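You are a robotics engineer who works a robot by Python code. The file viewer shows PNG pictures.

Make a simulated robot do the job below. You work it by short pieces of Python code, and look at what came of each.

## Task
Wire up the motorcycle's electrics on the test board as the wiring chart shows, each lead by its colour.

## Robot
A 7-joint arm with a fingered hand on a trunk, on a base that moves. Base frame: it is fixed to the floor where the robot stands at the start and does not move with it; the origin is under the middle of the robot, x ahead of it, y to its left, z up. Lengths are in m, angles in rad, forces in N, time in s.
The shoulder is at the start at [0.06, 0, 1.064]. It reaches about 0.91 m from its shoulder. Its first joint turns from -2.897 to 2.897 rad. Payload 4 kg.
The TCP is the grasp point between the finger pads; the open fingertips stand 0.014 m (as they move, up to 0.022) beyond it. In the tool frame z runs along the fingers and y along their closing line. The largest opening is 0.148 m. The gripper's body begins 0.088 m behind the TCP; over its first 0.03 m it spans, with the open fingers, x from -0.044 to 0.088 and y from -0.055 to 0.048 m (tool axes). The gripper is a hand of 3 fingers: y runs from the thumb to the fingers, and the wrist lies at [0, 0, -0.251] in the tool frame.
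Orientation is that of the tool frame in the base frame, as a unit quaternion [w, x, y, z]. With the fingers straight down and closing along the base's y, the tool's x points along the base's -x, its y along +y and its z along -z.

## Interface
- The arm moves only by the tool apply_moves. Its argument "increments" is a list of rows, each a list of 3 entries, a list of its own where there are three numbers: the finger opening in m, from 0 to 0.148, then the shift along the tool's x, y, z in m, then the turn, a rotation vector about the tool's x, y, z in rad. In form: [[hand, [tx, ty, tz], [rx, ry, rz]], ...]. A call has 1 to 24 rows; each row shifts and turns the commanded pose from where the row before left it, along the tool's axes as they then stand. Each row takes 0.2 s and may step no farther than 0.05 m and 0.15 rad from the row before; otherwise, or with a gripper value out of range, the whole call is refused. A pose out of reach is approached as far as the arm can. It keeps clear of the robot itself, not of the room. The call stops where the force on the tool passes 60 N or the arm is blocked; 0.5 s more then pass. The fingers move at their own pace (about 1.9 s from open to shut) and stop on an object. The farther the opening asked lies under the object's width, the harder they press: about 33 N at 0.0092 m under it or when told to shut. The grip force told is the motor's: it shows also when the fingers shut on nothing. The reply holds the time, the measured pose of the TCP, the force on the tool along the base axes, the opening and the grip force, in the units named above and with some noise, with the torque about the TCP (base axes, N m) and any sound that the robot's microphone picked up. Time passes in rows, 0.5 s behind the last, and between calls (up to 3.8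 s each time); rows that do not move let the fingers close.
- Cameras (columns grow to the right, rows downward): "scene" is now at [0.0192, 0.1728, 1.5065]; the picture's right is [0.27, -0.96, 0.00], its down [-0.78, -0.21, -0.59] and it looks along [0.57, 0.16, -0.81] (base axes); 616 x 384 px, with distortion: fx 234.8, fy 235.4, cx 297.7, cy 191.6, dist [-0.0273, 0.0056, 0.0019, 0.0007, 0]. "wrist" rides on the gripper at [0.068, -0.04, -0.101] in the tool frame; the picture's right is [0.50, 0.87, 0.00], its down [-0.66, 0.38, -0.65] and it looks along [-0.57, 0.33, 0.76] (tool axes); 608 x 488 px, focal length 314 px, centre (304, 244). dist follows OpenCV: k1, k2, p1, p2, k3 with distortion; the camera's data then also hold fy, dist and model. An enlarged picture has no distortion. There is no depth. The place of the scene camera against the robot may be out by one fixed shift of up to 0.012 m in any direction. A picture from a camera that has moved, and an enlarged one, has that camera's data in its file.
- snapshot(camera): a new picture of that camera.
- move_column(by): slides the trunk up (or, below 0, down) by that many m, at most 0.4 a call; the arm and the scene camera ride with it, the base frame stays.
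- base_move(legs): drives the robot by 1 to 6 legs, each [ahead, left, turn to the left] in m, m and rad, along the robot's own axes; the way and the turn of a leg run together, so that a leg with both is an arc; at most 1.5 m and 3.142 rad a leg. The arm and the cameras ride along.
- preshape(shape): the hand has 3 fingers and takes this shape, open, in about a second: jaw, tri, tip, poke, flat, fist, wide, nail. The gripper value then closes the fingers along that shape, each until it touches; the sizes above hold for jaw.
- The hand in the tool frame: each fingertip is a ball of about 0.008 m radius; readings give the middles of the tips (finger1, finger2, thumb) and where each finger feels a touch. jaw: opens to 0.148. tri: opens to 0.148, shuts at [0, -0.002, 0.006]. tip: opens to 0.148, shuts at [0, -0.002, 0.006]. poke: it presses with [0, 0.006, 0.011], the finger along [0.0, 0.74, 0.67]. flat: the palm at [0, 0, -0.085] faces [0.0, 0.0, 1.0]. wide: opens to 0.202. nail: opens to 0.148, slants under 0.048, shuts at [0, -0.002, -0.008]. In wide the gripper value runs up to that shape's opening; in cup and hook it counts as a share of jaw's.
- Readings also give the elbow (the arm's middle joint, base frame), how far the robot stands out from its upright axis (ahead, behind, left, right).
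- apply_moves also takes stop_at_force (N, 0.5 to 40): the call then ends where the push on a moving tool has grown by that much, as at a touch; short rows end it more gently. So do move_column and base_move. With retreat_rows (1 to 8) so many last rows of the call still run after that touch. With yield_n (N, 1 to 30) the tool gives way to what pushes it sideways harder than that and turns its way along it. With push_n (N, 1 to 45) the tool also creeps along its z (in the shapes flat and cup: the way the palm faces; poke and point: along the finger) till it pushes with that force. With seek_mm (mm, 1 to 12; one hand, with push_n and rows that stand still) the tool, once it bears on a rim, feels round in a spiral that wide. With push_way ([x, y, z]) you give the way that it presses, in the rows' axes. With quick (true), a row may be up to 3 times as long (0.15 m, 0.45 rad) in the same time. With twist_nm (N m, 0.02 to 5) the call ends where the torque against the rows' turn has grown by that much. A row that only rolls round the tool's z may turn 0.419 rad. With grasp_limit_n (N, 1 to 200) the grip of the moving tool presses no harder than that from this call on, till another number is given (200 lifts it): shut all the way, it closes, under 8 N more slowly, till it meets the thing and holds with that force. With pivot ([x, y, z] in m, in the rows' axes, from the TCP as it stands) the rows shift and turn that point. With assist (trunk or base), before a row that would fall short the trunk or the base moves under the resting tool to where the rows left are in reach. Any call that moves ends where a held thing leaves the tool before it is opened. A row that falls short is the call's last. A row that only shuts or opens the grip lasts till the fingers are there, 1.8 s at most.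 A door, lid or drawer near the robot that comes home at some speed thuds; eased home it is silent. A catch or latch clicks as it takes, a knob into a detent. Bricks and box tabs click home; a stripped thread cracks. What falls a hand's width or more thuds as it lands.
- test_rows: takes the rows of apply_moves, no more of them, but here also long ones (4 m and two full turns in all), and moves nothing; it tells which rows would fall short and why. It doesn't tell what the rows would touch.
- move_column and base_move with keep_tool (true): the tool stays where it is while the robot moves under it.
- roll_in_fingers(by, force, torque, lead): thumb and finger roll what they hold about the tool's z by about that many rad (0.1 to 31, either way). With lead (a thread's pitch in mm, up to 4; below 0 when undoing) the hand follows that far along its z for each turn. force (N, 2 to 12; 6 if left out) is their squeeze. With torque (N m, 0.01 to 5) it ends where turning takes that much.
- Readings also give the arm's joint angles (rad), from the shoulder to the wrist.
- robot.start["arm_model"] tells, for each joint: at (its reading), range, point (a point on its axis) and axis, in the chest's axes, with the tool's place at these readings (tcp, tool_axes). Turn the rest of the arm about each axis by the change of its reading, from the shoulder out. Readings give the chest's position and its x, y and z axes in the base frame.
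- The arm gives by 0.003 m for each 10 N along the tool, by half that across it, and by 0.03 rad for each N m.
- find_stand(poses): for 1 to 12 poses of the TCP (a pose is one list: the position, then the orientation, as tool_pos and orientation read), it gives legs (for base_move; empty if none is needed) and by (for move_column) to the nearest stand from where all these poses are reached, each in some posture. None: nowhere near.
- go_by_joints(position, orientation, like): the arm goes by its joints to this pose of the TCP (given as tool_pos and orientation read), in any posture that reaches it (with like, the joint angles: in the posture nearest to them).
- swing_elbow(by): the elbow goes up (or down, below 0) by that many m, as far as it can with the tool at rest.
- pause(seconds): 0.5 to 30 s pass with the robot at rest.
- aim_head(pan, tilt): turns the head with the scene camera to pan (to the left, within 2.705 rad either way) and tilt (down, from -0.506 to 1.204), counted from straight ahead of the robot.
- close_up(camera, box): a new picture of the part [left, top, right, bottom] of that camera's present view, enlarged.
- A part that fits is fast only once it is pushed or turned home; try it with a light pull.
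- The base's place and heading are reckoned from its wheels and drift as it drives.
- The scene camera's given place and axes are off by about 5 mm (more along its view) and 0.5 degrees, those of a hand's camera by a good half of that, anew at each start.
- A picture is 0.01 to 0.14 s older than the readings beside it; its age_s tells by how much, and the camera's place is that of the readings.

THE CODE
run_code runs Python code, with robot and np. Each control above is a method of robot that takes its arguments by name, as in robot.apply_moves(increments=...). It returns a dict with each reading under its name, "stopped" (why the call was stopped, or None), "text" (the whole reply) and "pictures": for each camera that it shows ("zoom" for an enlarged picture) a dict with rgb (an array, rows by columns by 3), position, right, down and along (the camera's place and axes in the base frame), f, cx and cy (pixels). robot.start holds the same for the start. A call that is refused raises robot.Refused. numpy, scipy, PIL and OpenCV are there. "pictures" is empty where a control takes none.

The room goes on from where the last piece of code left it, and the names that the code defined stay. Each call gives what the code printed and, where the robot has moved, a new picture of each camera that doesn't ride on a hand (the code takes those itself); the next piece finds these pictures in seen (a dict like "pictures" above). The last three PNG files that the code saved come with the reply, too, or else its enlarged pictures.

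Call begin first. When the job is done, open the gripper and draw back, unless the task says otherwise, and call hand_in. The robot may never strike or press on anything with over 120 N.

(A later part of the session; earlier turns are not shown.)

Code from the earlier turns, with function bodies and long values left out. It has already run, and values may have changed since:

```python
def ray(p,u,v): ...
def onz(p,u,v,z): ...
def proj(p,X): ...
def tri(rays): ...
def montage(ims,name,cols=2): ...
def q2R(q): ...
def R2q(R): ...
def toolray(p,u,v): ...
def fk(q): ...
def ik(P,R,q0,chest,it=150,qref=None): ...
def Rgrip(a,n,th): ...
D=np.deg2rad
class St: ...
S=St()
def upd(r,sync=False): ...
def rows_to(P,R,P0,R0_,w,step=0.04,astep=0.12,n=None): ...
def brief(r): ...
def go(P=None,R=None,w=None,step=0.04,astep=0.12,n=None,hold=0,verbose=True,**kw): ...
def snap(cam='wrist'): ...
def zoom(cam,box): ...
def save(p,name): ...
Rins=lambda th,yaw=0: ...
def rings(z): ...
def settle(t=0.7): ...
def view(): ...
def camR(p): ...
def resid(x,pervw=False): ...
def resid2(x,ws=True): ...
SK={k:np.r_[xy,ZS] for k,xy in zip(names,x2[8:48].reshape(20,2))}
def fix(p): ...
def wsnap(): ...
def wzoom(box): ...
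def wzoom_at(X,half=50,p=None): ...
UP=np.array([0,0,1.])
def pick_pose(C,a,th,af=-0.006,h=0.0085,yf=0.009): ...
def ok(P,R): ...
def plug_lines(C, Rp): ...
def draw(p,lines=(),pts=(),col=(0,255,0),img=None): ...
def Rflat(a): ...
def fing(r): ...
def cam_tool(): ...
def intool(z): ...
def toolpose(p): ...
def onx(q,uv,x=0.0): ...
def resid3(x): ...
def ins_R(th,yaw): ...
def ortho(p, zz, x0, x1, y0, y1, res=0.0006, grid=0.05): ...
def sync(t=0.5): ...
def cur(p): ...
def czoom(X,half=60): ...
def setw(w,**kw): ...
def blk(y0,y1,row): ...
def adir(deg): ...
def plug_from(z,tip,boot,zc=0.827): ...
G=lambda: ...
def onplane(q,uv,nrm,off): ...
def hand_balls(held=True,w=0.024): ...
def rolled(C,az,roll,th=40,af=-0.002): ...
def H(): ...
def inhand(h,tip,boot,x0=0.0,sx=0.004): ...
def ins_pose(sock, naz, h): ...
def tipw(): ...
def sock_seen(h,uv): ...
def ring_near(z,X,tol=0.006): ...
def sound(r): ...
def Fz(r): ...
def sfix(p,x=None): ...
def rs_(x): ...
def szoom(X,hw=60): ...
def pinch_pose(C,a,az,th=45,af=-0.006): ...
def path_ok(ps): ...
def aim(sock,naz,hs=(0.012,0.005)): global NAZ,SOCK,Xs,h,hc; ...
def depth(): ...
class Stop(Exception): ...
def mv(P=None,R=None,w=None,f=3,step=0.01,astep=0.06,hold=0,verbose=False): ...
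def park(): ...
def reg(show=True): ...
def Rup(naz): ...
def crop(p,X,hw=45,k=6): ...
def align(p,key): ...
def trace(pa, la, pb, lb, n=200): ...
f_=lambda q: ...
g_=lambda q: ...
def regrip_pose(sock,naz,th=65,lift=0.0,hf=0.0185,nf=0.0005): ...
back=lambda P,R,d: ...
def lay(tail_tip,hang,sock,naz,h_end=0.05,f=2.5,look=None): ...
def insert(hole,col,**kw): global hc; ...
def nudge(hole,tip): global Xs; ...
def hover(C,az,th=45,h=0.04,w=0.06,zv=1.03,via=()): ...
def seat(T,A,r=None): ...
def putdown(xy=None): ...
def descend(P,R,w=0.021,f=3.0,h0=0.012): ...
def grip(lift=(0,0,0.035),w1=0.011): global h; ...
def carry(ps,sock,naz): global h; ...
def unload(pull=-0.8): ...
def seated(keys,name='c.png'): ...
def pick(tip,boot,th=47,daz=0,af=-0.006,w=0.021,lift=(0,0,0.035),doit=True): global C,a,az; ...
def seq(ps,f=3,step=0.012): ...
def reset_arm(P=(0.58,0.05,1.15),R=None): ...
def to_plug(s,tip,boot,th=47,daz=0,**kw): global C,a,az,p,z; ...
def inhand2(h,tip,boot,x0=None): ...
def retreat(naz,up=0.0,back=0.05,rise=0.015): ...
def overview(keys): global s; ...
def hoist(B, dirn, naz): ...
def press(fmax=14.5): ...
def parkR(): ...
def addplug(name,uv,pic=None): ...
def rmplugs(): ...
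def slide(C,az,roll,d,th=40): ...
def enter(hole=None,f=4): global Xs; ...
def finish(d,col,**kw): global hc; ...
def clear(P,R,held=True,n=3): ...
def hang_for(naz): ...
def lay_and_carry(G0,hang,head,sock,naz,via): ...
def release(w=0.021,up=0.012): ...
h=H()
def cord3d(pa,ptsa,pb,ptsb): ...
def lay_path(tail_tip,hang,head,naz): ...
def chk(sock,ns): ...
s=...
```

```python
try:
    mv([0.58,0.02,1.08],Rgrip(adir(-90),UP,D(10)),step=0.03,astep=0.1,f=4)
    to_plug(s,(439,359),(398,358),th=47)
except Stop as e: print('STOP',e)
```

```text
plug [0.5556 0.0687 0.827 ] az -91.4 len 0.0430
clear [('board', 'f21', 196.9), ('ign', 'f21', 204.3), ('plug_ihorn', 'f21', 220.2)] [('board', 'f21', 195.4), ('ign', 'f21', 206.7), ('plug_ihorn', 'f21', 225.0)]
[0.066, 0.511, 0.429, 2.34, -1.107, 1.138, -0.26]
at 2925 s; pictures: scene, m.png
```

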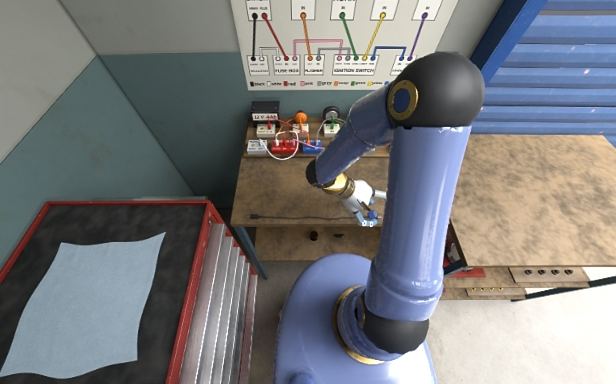

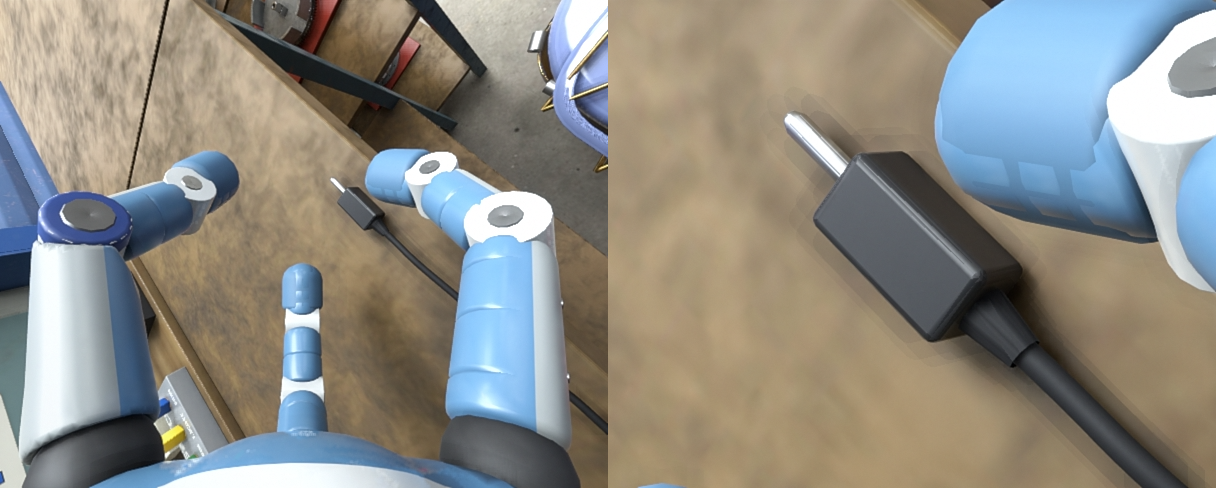

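```python
pick((790-608,117),(1024-608,355),af=-0.0065)
```

```text
plug [0.5553 0.0696 0.827 ] az -90.3 len 0.0448
[('board', 'f21', 196.8), ('ign', 'f21', 208.2), ('plug_ihorn', 'f21', 226.5)]
P[0.554, 0.074, 0.8384] F[-0.4, 0.2, 0.1] M[-0.01, 0.01, 0.01] w0.0207 ff0.1 stopped in row 6: the force on the tool changed by as much as was asked; the commanded pose now lies on the row's line, as far along as the tool got err [-1.3 -0.4  3.2] [-0.001  0.001 -0.003]
down [-1.  -0.2 -1.7] [0.24, -0.31, 0.55] [None, [-0.0141, 0.0125, 0.0138], None]
w0.0106 ff0.0 tips[[0.0124, 0.0072, 0.0061], [-0.0121, 0.0065, 0.0062], [0.0, -0.0133, 0.0057]] touch[[0.0059, 0.0076, 0.0063], [-0.0067, 0.0072, 0.0059], None]
w0.0087 ff8.0 tips[[0.0116, 0.0041, 0.0052], [-0.0113, 0.0044, 0.0049], [0.0001, -0.007, 0.0031]] touch[[0.006, 0.0045, 0.0049], [-0.0058, 0.0038, 0.0052], [0.0009, -0.0022, 0.0073]]
w0.0095 ff20.5 tips[[0.0107, 0.0048, 0.0048], [-0.0098, 0.0038, 0.0049], [-0.0004, -0.004, 0.0018]] touch[[0.0057, 0.0037, 0.0054], [-0.006, 0.0045, 0.0053], [-0.0007, -0.0004, 0.0049]]
at 2941 s; pictures: scene, m.png
```

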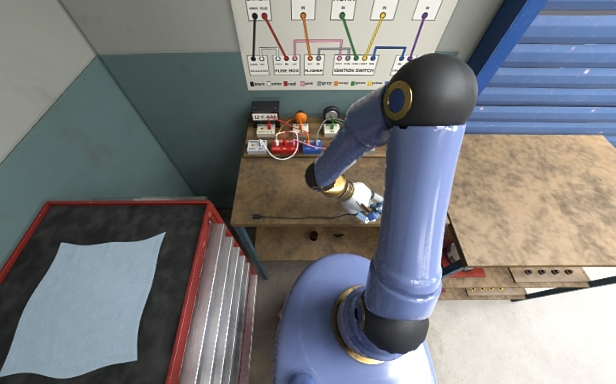

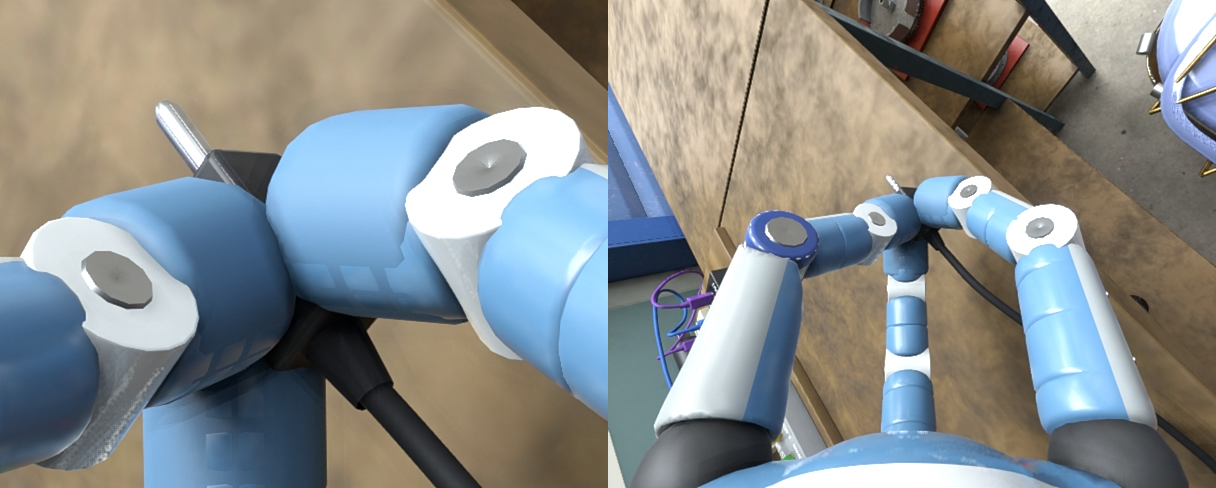

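```python
T,A=inhand2(h,(164,106),(376,395))
for n_ in (146,150,154): print(n_,clear(*ins_pose(SK['minus'],n_,-0.014),n=4),clear(*ins_pose(SK['minus'],n_,-0.014),0.021,n=4))
try:
    seq(hoist([0.58,0.448],[0,-1,0],262))
    seq([ins_pose([0.62,0.36,1.19],205,0),ins_pose([0.655,0.31,1.19],152,0)],step=0.02)
except Stop as e: print('STOP',e)
robot.pause(seconds=2); p=sync(); s=szoom(tipw()+[0,0,-0.22],80); print(S.r['joint angles'],S.r['elbow'])
montage([p['rgb'],s['rgb']],'m.png')
```

```text
tip [ 0.0002 -0.0119  0.0331] axis [ 0.0087 -0.6012  0.7991] len 0.0456 theta 53.0 skew 0.5 finger behind front 0.0186
f1 behind front 18.5  n 4.2 | f2 behind front 18.2  n 4.3 | th behind front 15.8  n 12.9 | 
146 [('battery', 'f11', 4.4), ('plug_plus', 'f20', 8.5), ('batb', 'th0', 8.6), ('reg', 'th1', 11.3)] [('batb', 'th0', -4.3), ('battery', 'f10', 1.1), ('plug_plus', 'f20', 2.9), ('reg', 'th1', 10.2)]
150 [('plug_plus', 'f20', 7.4), ('battery', 'f11', 7.4), ('batb', 'th0', 8.6), ('reg', 'th1', 11.1)] [('batb', 'th0', -4.3), ('plug_plus', 'f20', 1.7), ('battery', 'f10', 3.1), ('reg', 'th1', 9.5)]
154 [('plug_plus', 'f20', 6.3), ('batb', 'th0', 8.6), ('battery', 'f11', 10.5), ('reg', 'th1', 11.1)] [('batb', 'th0', -4.3), ('plug_plus', 'f20', 0.5), ('battery', 'f10', 5.1), ('reg', 'th1', 9.1)]
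[0.916, -0.335, 1.3, 1.649, -0.194, 1.185, 0.956] [0.2191, 0.2534, 1.3854]
at 2978 s; pictures: scene, m.png
```

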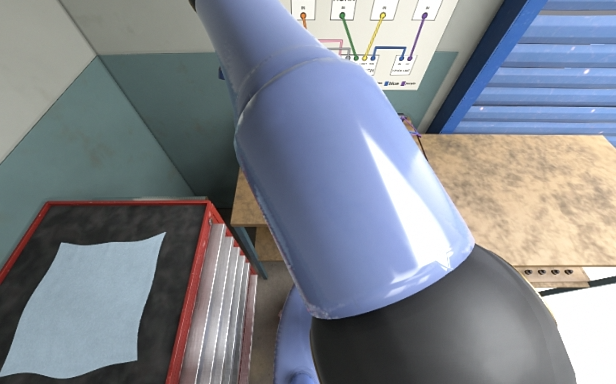

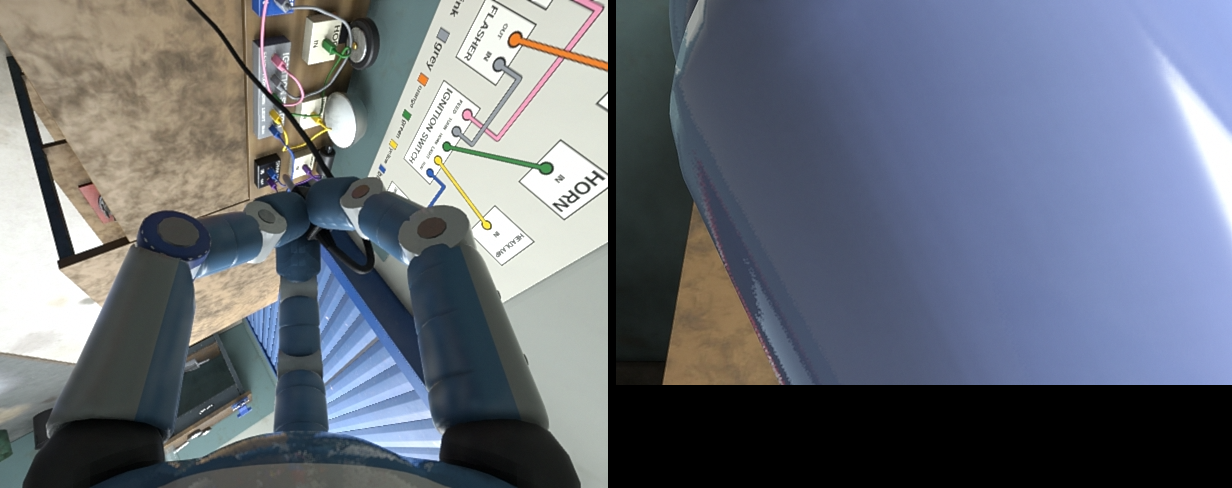

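```python
hang=np.array([0.027,-0.007,-0.306])
lay_and_carry([0.685,0.30],hang,55,'minus',151,[-0.04,0.01])
```

```text
would fall short: row 8, 9 (row 8: the arm is stretched; short by 0.01 m and 0.0 rad; another posture of the arm reaches the last pose; with assist the robot looks for a place from which the rows are in reach)
fingertips at the last pose, as now bent (base frame): [[0.936, 0.472, 0.868], [0.925, 0.453, 0.868], [0.923, 0.466, 0.865]]
at 2978 s; pictures: scene
```

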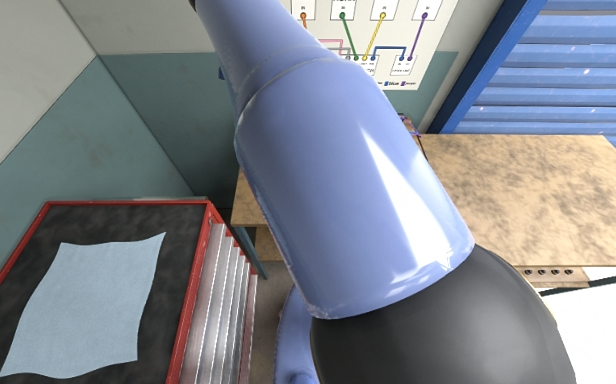

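```python
sh=np.array(S.r['chest position']); print(sh)
for n_ in (151,154,157,160,163):
    ps=lay_path([0.685,0.30],hang,55,n_)+[ins_pose(SK['minus']+[-0.04,0.0,0],n_,0.07),ins_pose(SK['minus'],n_,0.035),ins_pose(SK['minus'],n_,-0.02)]
    P,R=ins_pose(SK['minus'],n_,0.0); W=P-0.251*R[:,2]
    print(n_,W.round(3),np.linalg.norm(W-[0.254,0.15,1.064]).round(3),path_ok(ps),[c for c in clear(*ins_pose(SK['minus'],n_,-0.014),n=4) if c[1]!='th0'],[c for c in clear(*ins_pose(SK['minus'],n_,-0.012),0.018,n=4) if c[1]!='th0'])
```

```text
[0.1938 0.1501 1.0623]
would fall short: row 9 (row 9: joint 2 at its end (1 is at the shoulder); short by 0.006 m and 0.0 rad; another posture of the arm reaches the last pose; with assist the robot looks for a place from which the rows are in reach)
fingertips at the last pose, as now bent (base frame): [[0.936, 0.472, 0.868], [0.925, 0.453, 0.868], [0.923, 0.466, 0.865]]
151 [0.791 0.54  1.088] 0.664 False [('plug_plus', 'f20', 7.1), ('battery', 'f11', 8.2), ('reg', 'th1', 11.1)] [('plug_plus', 'f20', 2.7), ('battery', 'f10', 4.5), ('reg', 'th1', 11.8)]
154 [0.787 0.532 1.088] 0.656 True [('plug_plus', 'f20', 6.3), ('battery', 'f11', 10.5), ('reg', 'th1', 11.1)] [('plug_plus', 'f20', 1.9), ('battery', 'f10', 6.0), ('reg', 'th1', 11.5)]
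157 [0.784 0.524 1.088] 0.649 True [('plug_plus', 'f20', 5.5), ('reg', 'th1', 11.1), ('battery', 'f10', 11.9)] [('plug_plus', 'f20', 1.2), ('battery', 'f10', 7.5), ('reg', 'th1', 11.4)]
160 [0.78  0.517 1.088] 0.642 True [('plug_plus', 'f20', 4.7), ('reg', 'th1', 10.9), ('battery', 'f10', 13.3)] [('plug_plus', 'f20', 0.5), ('battery', 'f10', 9.0), ('reg', 'th1', 11.1)]
163 [0.778 0.509 1.088] 0.635 True [('plug_plus', 'f20', 3.9), ('reg', 'th1', 10.9), ('plug_regout', 'th2', 12.7)] [('plug_plus', 'f20', -0.2), ('battery', 'f10', 10.6), ('reg', 'th1', 10.9)]
at 2978 s; pictures: scene
```

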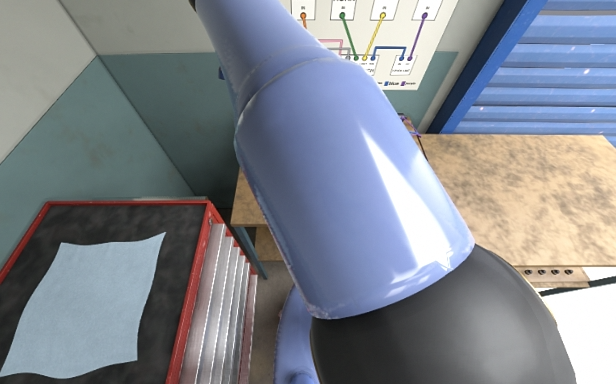

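```python
hang=np.array([0.028,-0.004,-0.306])
ps=lay_path([0.685,0.30],hang,55,158)
try:
    seq(ps[:1]); robot.pause(seconds=2); seq(ps[1:],step=0.005)
    carry([ins_pose(SK['minus']+[-0.045,0.0,0],158,0.075)],'minus',158)
except Stop as e: print('STOP',e)
```

```text
P[0.6466, 0.3088, 1.1821] F[0.0, 0.6, -0.4] M[-0.04, 0.0, 0.01] w0.0082 ff20.1 stopped in row 6: the arm was blocked (arm near the robot's body); the commanded pose is now the measured one err [-0.5  0.5 17.5] [ 0.001 -0.001 -0.008]
STOP stopped in row 6: the arm was blocked (arm near the robot's body); the commanded pose is now the measured one
at 2984 s; pictures: scene
```

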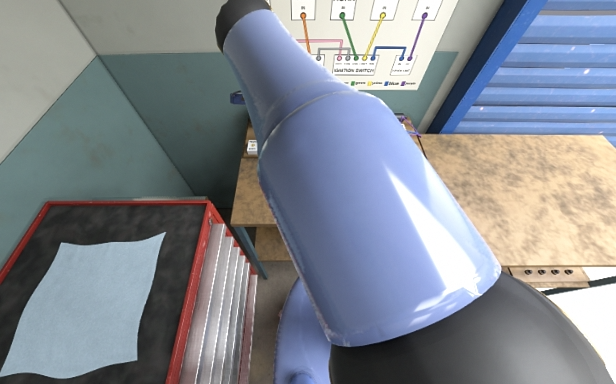

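```python
sync(); print(S.r['text'][:1200])
ch=np.array(S.r['chest position'])
for q0 in (S.r['joint angles'],[-0.3,0.2,0.0,1.8,-0.3,1.0,1.0],[-0.3,0.3,0.4,1.7,-0.8,1.2,1.2]):
    q,e=ik(S.P,S.R,q0,ch); p_,R_,pts,axs=fk(q); print(np.round(q,2),round(e,4),(pts[3]+ch).round(3))
```

```text
time: 2984.2
tool_pos: [0.6465, 0.3088, 1.182]
orientation: [0.265, 0.785, 0.533, 0.175]
force: [0.1, -0.1, 0.2]
mean force: [0.12, -0.17, -0.18]
moment: [0.01, -0.01, -0.02]
gripper_width: 0.0092
finger_force: 20.5
shape: tip
fingertips: [[0.0112, 0.0035, 0.0043], [-0.0099, 0.0039, 0.0057], [0.0005, -0.005, 0.002]]
touch: [[0.0065, 0.0038, 0.0044], [-0.0067, 0.0037, 0.0054], [0.0001, -0.0006, 0.0065]]
joint angles: [0.778, -0.342, 1.173, 1.827, -0.18, 1.007, 0.895]
elbow: [0.2039, 0.2417, 1.3843]
trunk travel left (down, up): [-0.498, 0.092]
robot x, y, heading: [0.1935, 0.1478, 0.009]
stands out: [0.484, 0.317, 0.329, 0.261]
chest position: [0.1938, 0.1501, 1.0623]
chest axes: [[0.9999, 0.0108, 0.0], [-0.0108, 0.9999, -0.0001], [0.0, 0.0001, 1.0]]
head pan, tilt: [-0.002, 1.002]
stops so far: 2, the hardest at 64 N
[ 0.77 -0.34  1.18  1.82 -0.19  1.01  0.9 ] 0.0 [0.206 0.243 1.385]
[-0.53 -0.09  0.16  1.82 -0.61  1.14  1.26] 0.0 [0.257 0.159 1.401]
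[-0.23 -0.09  0.44  1.82 -0.58  1.13  1.23] 0.0 [0.251 0.166 1.401]
at 2984 s; pictures: scene
```

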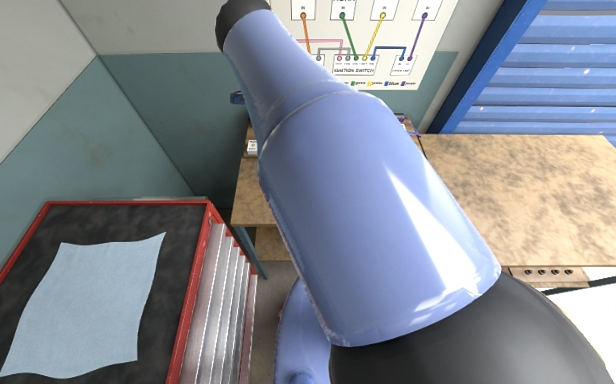

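```python
r=robot.swing_elbow(by=0.03); upd(r,True); print(r['stopped'],r['joint angles'],r['elbow'],r['tool_pos']); print(r['text'][:300])
```

```text
None [0.202, -0.131, 0.806, 1.826, -0.503, 1.091, 1.168] [0.2412, 0.1801, 1.3985] [0.6466, 0.3089, 1.182]
time: 2985.6
tool_pos: [0.6466, 0.3089, 1.182]
orientation: [0.265, 0.785, 0.533, 0.175]
force: [-0.6, -0.3, 0.2]
moment: [-0.01, 0.01, 0.02]
gripper_width: 0.0087
finger_force: 20.1
shape: tip
fingertips: [[0.0112, 0.0035, 0.0043], [-0.0099, 0.0039, 0.0057], [0.0005, -0.005, 0.002]]
touch: [[0.0061
at 2986 s; pictures: scene
```

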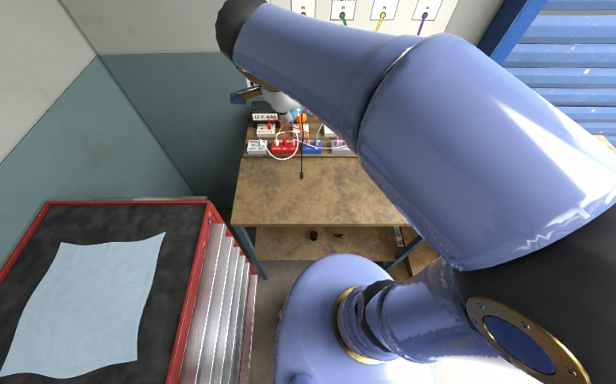

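```python
ch=np.array(S.r['chest position'])
q,e=ik(S.P,S.R,[-0.3,0.3,0.4,1.7,-0.8,1.2,1.2],ch); print(q.round(2),e)
q,e=ik(S.P,S.R,[-0.45,0.0,0.3,1.8,-0.9,1.25,1.35],ch,it=30); print(q.round(2),e,(fk(q)[2][3]+ch).round(3))
r=robot.go_by_joints(position=[float(x) for x in S.P],orientation=R2q(S.R),like=[float(x) for x in q]); upd(r,True); print(r['stopped'],r['joint angles'],r['elbow'])
robot.pause(seconds=2); sync(); s=szoom(tipw()+[0,0,-0.25],60); save(s,'m.png'); print(tipw())
```

```text
[-0.23 -0.09  0.44  1.83 -0.58  1.13  1.24] 8.764899221988847e-06
[-0.4  -0.09  0.28  1.83 -0.6   1.14  1.25] 8.70918306115109e-06 [0.255 0.161 1.402]
None [-0.274, -0.093, 0.387, 1.827, -0.583, 1.126, 1.236] [0.2537, 0.1651, 1.4027]
[0.657  0.3041 1.1485]
at 2990 s; pictures: scene, m.png
```

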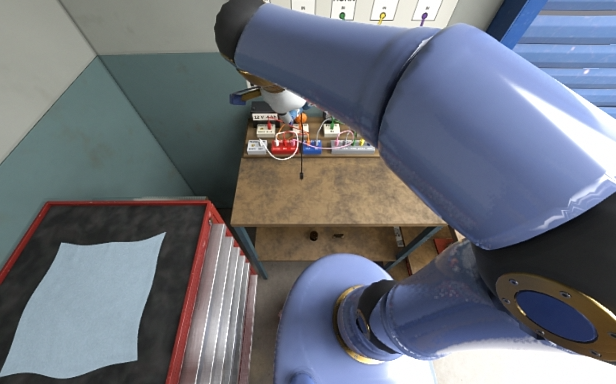

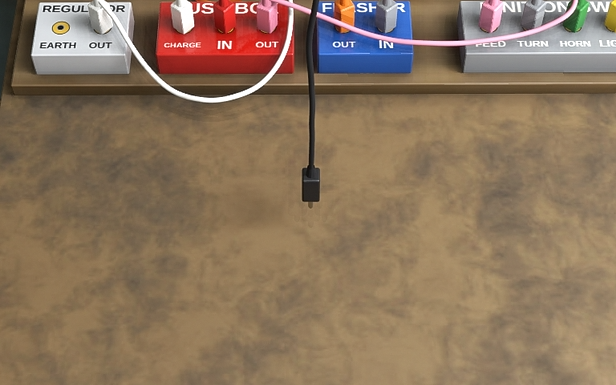

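```python
print(onz(s,310,208,tipw()[2]-0.306)-tipw())
try:
    if not path_ok(ps[1:]+[ins_pose(SK['minus']+[-0.045,0.0,0],158,0.075),ins_pose(SK['minus'],158,0.035),ins_pose(SK['minus'],158,-0.02)]): raise Stop('reach')
    for P_,R_ in ps[1:]:
        mv(P_,R_,step=0.005,f=3); print(S.r['elbow'])
    carry([ins_pose(SK['minus']+[-0.045,0.0,0],158,0.075)],'minus',158)
except Stop as e: print('STOP',e)
```

```text
[ 0.0295 -0.0018 -0.306 ]
[0.2528, 0.1639, 1.3998]
[0.2792, 0.1744, 1.4006]
[0.3106, 0.1882, 1.3938]
[0.3539, 0.2101, 1.3818]
[0.4069, 0.2453, 1.3532]
clear [('plug_plus', 'f20', 5.2), ('batb', 'th0', 8.6), ('reg', 'th1', 11.0)]
[-0.499, 1.18, 0.323, 0.644, -0.946, 1.105, 1.299]
at 3013 s; pictures: scene, m.png
```

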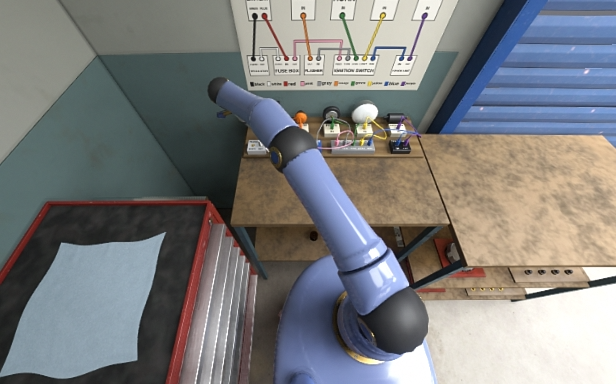

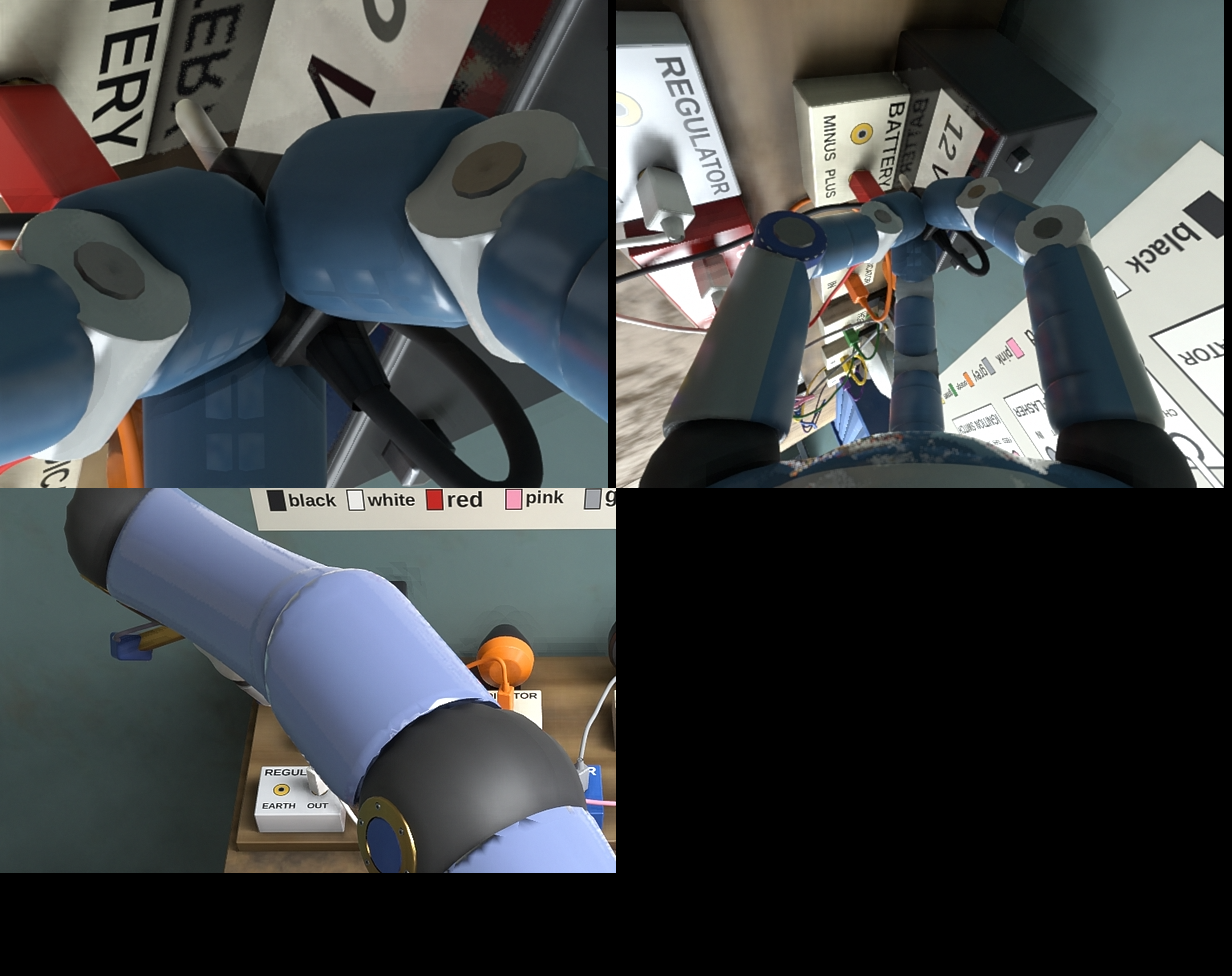

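```python
T,A=inhand2(h,(183,105),(374,396))
print(clear(*ins_pose(SK['minus'],158,-0.014),n=4))
aim('minus',157)
```

```text
tip [ 0.0008 -0.0097  0.0343] axis [ 0.0184 -0.5441  0.8388] len 0.0456 theta 57.0 skew 1.1 finger behind front 0.0186
f1 behind front 18.2  n 6.0 | f2 behind front 17.6  n 4.3 | th behind front 15.7  n 14.1 | 
[('plug_plus', 'f20', 4.6), ('batb', 'th0', 9.4), ('battery', 'f11', 11.4), ('reg', 'th1', 15.4)]
h 0.012 ring [-1.   0.6  0. ] tip-ring [ 0.9  0.6 12. ]
h 0.005 ring [ 0.1 -1.   0. ] tip-ring [-0.8 -0.1  6. ]
tip-ring [-0.1 -0.2  4.8] [ 0.0064  0.0008 -1.    ]
at 3018 s; pictures: scene, m.png
```

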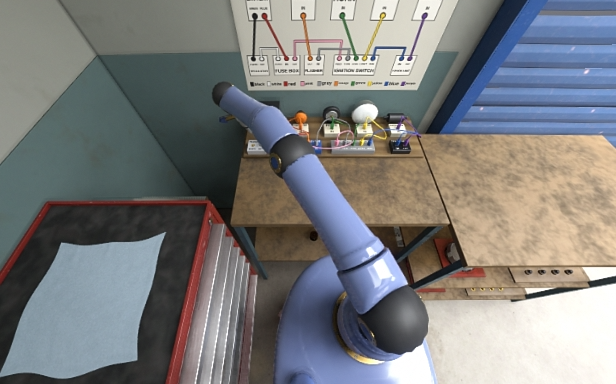

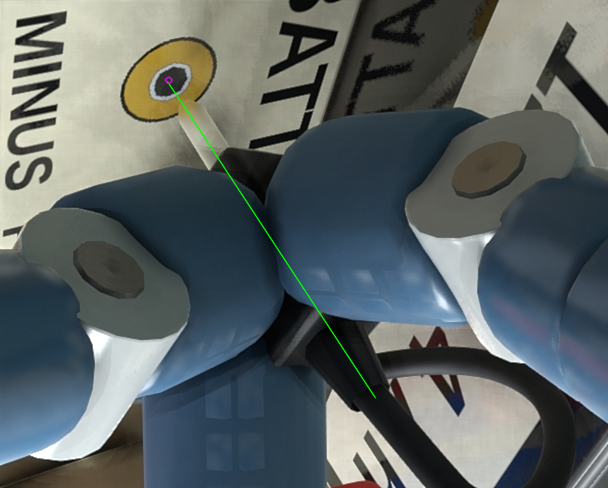

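```python
try:
    finish(enter((171,81)),'black',w=0.018)
except Stop as e:
    print('STOP',e)
```

```text
shift [ 0.6 -0.2 -4.9]
P[0.9221, 0.466, 0.8842] F[0.5, 0.9, 0.7] M[-0.01, -0.01, -0.03] w0.0086 ff20.2 stopped in row 9: the force on the tool changed by as much as was asked; the commanded pose now lies on the row's line, as far along as the tool got err [-0.6  2.3  2.4] [-0.002  0.002  0.005]
enter depth 3.7 [-0.89, 0.19, 1.44] []
3.8:2.5 6.4:3.1 6.8:3.7 8.1:5.6 8.5:6.4 8.6:8.6 8.8:9.2 10.8:10.6 14.5:8.0(heard: snap) 14.0:10.4 14.2:12.6 [-1.59, 1.09, 12.62]
pull: depth 12.5 [0.08, 0.49, -0.9] []
open 0.0167 [-0.52, 1.0, 1.68] [None, [-0.0248, 0.0144, 0.0054], [0.0041, -0.0172, 0.0144]] []
[]
at 3043 s; pictures: scene, m.png
```

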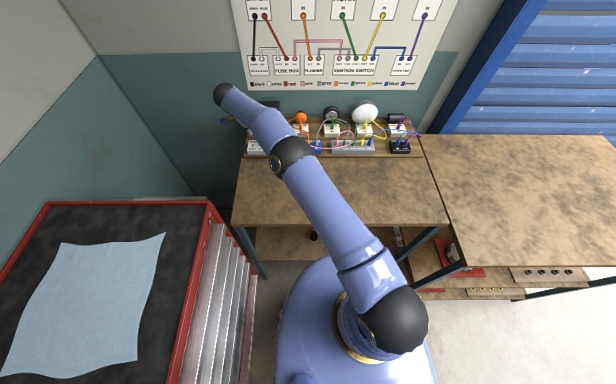

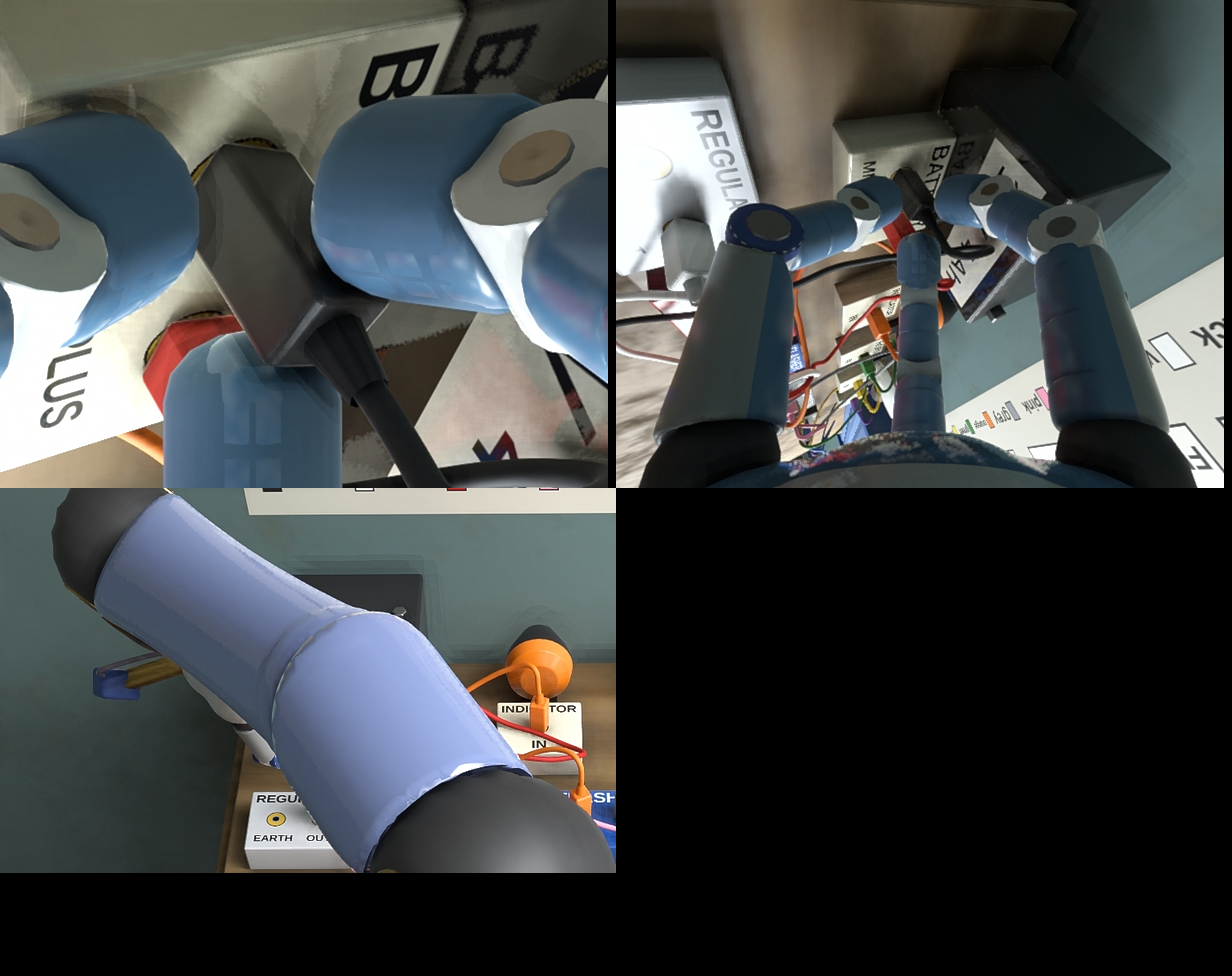

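```python
try:
    retreat(158,back=0.028,rise=0.022)
    p=sync()
    mv([0.72,0.36,1.10],Rins(75,10),step=0.03,astep=0.1,f=3); mv([0.66,0.12,1.12],Rins(75,10),step=0.03,astep=0.1,f=3); parkR()
    seated(['minus','plus','regout','charge']); s=szoom([0.80,0.38,0.86],55); montage([p['rgb'],s['rgb']],'m.png')
except Stop as e: print('STOP',e)
```

```text
[0.96, 0.225, 0.157, 1.541, 0.307, 1.447, -1.799]
at 3080 s; pictures: scene, c.png, m.png
```

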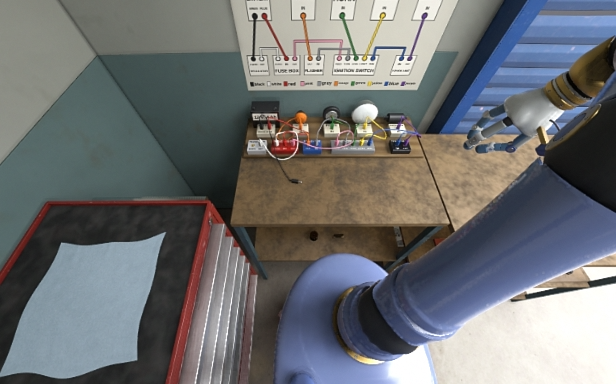

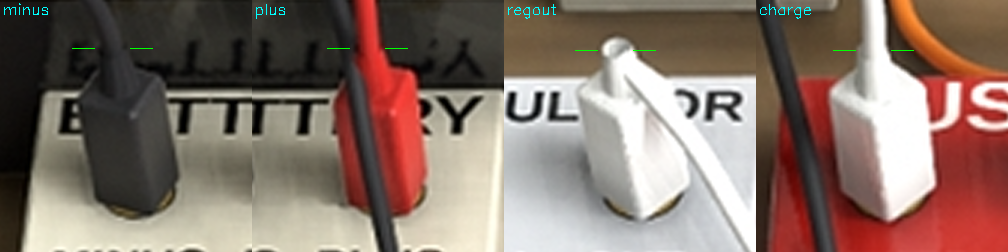

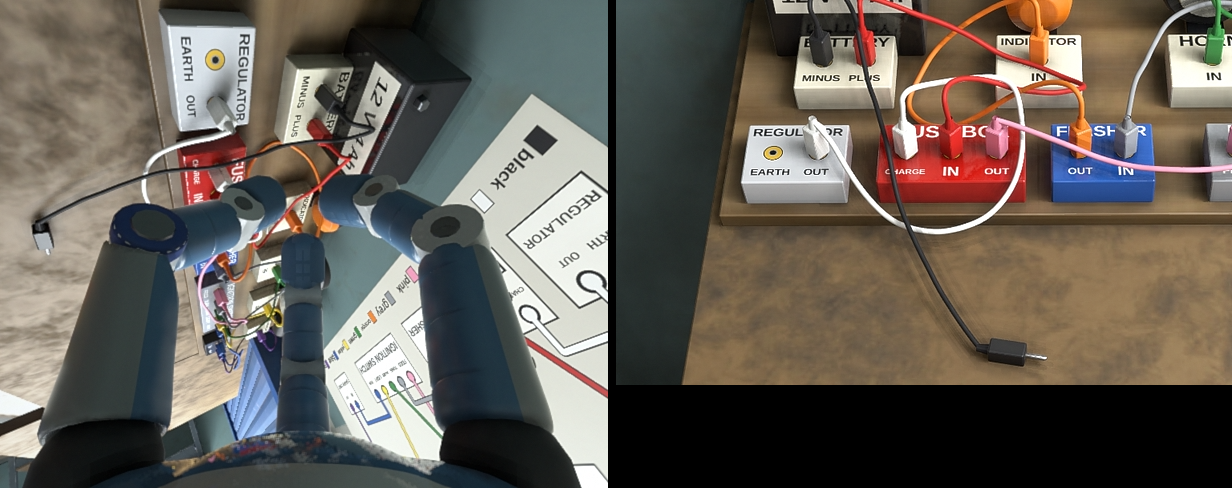

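```python
try:
    mv([0.64,0.14,1.08],Rgrip(adir(-105),UP,D(10)),step=0.03,astep=0.1,f=4)
    to_plug(s,(1047-616,358),(979-616,348),th=46,w=0.05)
except Stop as e: print('STOP',e)
```

```text
plug [0.6942 0.3246 0.827 ] az -100.1 len 0.0443
clear [('fuse', 'f21', 64.0), ('board', 'f21', 67.6), ('plug_fin', 'f21', 74.4)] [('board', 'f21', 51.5), ('fuse', 'f21', 59.5), ('plug_fin', 'f21', 77.6)]
[-0.461, 1.03, 0.314, 1.171, -0.728, 1.686, -0.468]
at 3105 s; pictures: scene, m.png
```

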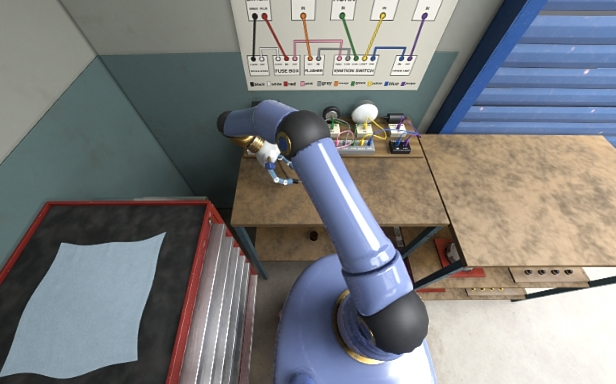

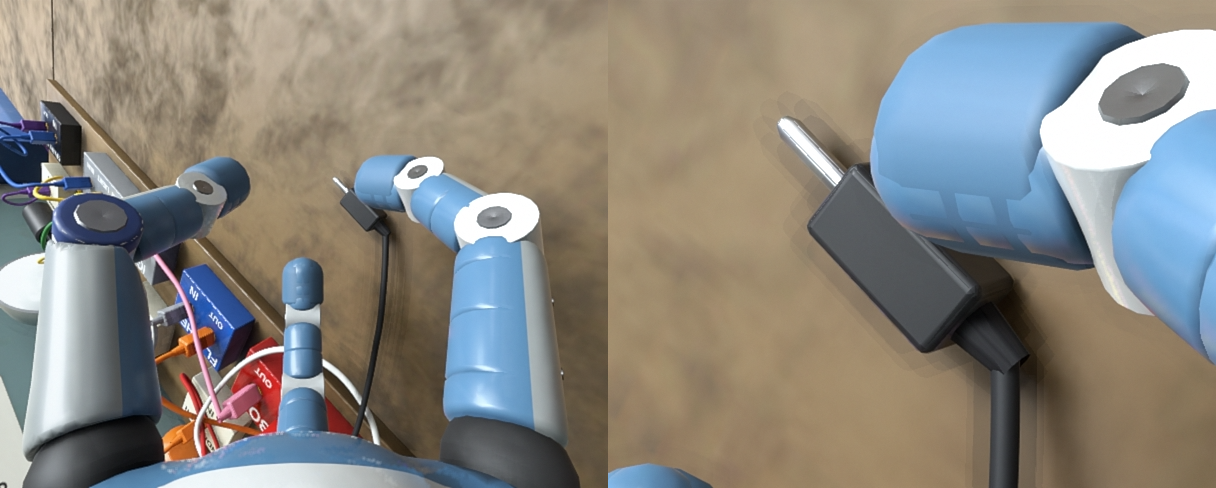

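```python
pick((784-608,123),(1015-608,365),th=46,af=-0.0065,lift=(-0.003,-0.003,0.035))
```

```text
plug [0.6954 0.3253 0.827 ] az -100.4 len 0.0449
[('board', 'f21', 50.2), ('fuse', 'f21', 58.1), ('plug_fin', 'f21', 76.2)]
P[0.6962, 0.3308, 0.8388] F[0.0, 0.5, 2.3] M[0.0, -0.04, 0.01] w0.0203 ff0.1 stopped in row 7: the force on the tool changed by as much as was asked; the commanded pose now lies on the row's line, as far along as the tool got err [-0.   1.   3.7] [0.005 0.001 0.004]
down [ 0.1  0.5 -0. ] [0.13, 0.26, 2.56] [[0.0125, 0.011, 0.0151], [-0.0112, 0.0126, 0.0152], None]
w0.0120 ff0.1 tips[[0.0136, 0.0063, 0.0061], [-0.0116, 0.0068, 0.007], [-0.0002, -0.0132, 0.0058]] touch[[0.0052, 0.0072, 0.0061], [-0.0066, 0.0073, 0.0053], None]
w0.0107 ff7.9 tips[[0.0123, 0.0041, 0.0046], [-0.0109, 0.0037, 0.0047], [0.0, -0.0073, 0.0031]] touch[[0.0056, 0.0037, 0.005], [-0.006, 0.0038, 0.0044], [-0.0005, -0.0021, 0.0071]]
w0.0101 ff20.2 tips[[0.0105, 0.0037, 0.0043], [-0.0102, 0.0034, 0.0048], [-0.0002, -0.0041, 0.0015]] touch[[0.0059, 0.0033, 0.0058], [-0.0064, 0.0041, 0.0047], [0.0001, 0.0001, 0.0057]]
at 3122 s; pictures: scene, m.png
```

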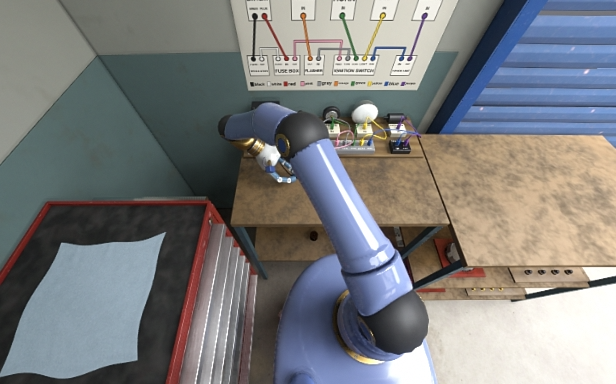

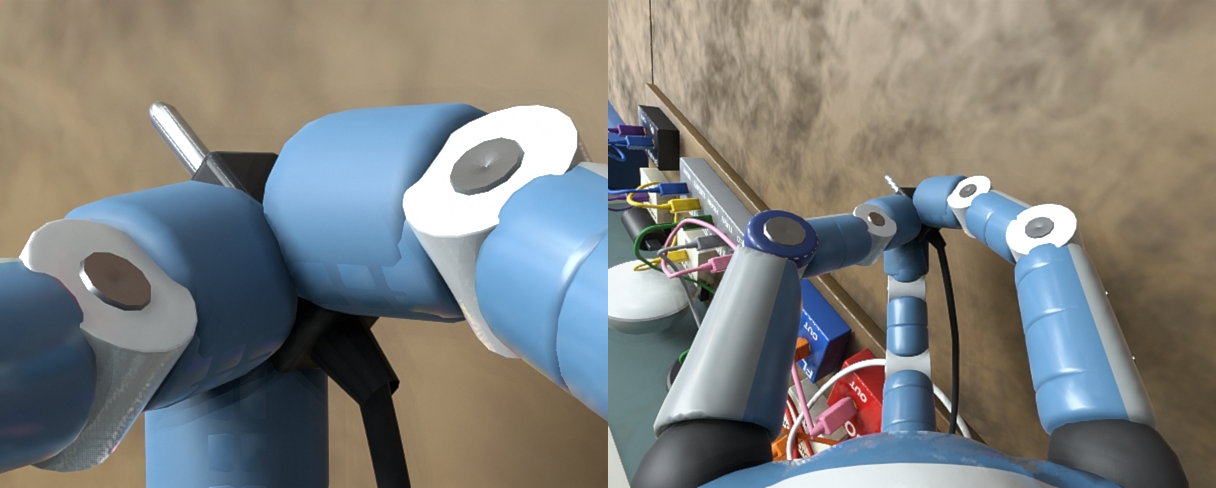

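```python
T,A=inhand2(h,(157,108),(381,393))
try:
    ps=[(S.P+[-0.003,-0.005,0.04],S.R),ins_pose([0.70,0.325,0.96],240,0),ins_pose([0.73,0.35,0.98],185,0),ins_pose([0.78,0.40,0.98],150,0),ins_pose([0.825,0.475,0.95],143,0)]
    if not path_ok(ps+[ins_pose(SK['earth'],143,0.035),ins_pose(SK['earth'],143,-0.02)]): raise Stop('reach')
    seq(ps); carry([],'earth',143)
except Stop as e: print('STOP',e)
```

```text
tip [-0.     -0.0126  0.0323] axis [-0.0069 -0.6249  0.7807] len 0.0456 theta 51.3 skew -0.4 finger behind front 0.0183
f1 behind front 18.1  n 5.0 | f2 behind front 17.4  n 5.2 | th behind front 15.4  n 13.0 | 
clear [('reg', 'th0', 8.0), ('plug_regout', 'f20', 9.5), ('board', 'th0', 28.9)]
[-0.857, 1.089, -0.258, 0.834, -0.476, 1.161, 1.587]
at 3145 s; pictures: scene, m.png
```

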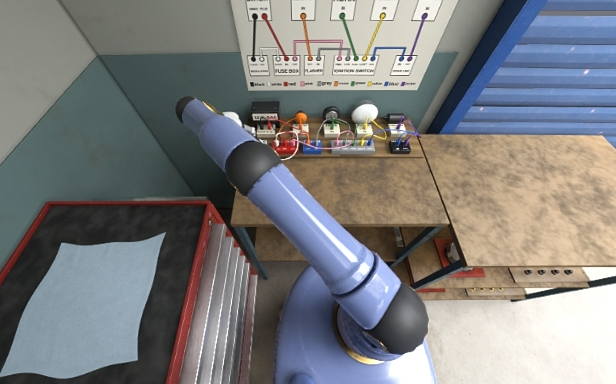

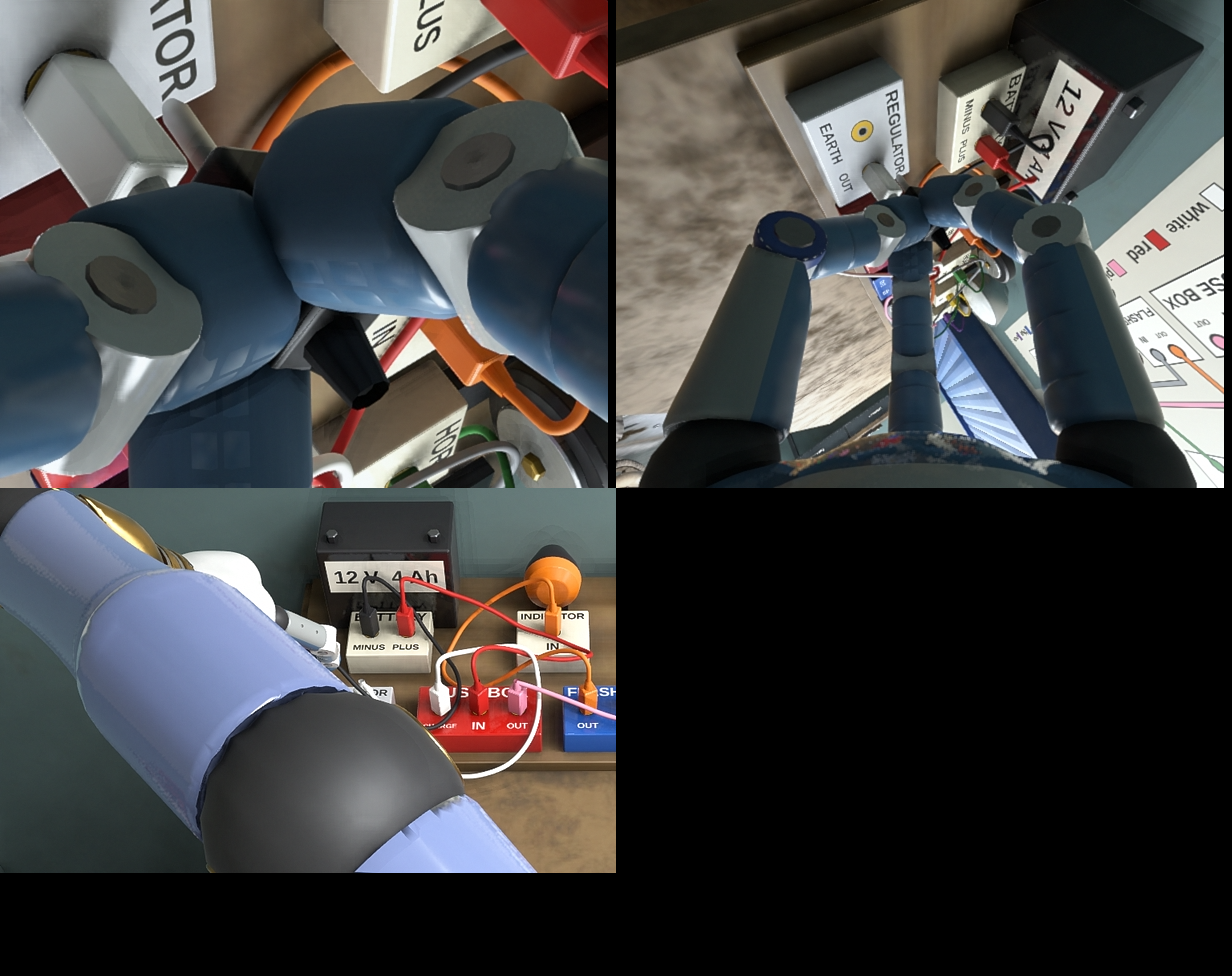

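```python
T,A=inhand2(h,(171,105),(370,396))
aim('earth',141)
```

```text
tip [ 0.0003 -0.011   0.0339] axis [ 0.0179 -0.5703  0.8212] len 0.0456 theta 55.2 skew 1.0 finger behind front 0.0189
f1 behind front 18.5  n 7.2 | f2 behind front 18.8  n 6.5 | th behind front 18.2  n 12.6 | 
h 0.012 ring [-0.5 -0.5  0. ] tip-ring [ 0.9  0.  13.3]
h 0.005 ring [-0.9 -0.3  0. ] tip-ring [ 0.1 -0.8  5.1]
tip-ring [-0.6 -0.5  4.8] [-0.0035 -0.0007 -1.    ]
at 3150 s; pictures: scene, m.png
```

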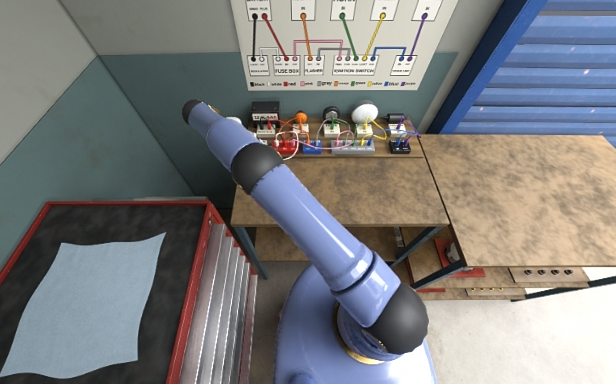

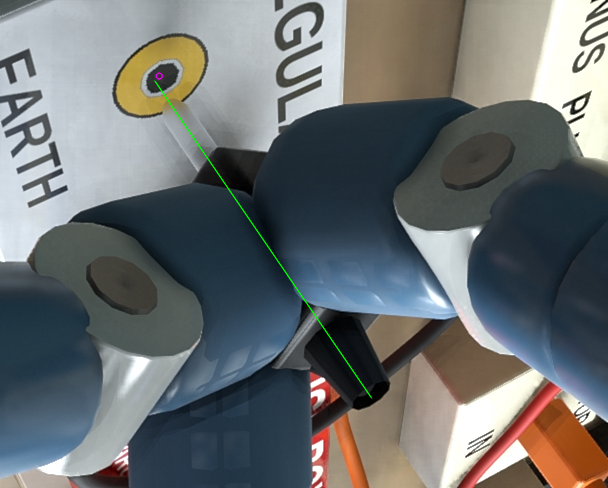

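```python
try:
    finish(enter((162,77)),'black')
except Stop as e:
    print('STOP',e)
```

```text
shift [ 1.1 -0.1 -4.9]
P[0.8336, 0.4949, 0.8823] F[-0.2, -0.7, 2.1] M[-0.06, 0.04, -0.03] w0.0100 ff20.1 stopped in row 9: the force on the tool changed by as much as was asked; the commanded pose now lies on the row's line, as far along as the tool got err [0.1 1.4 0.3] [-0.003  0.005  0.002]
enter depth 4.7 [-0.43, -1.13, 1.39] []
4.9:2.9 7.8:3.0 7.3:4.2 7.8:6.6 8.9:8.3 9.3:10.2 9.1:11.2 10.7:13.6 10.8:15.8 12.9:16.5 16.2:13.6(heard: snap) [-1.1, -2.13, 13.57]
pull: depth 13.3 [0.0, -0.89, -0.87] []
open 0.0212 [0.71, -1.02, 5.97] [None, None, [0.0042, -0.0195, 0.015]] []
[]
at 3174 s; pictures: scene, m.png
```

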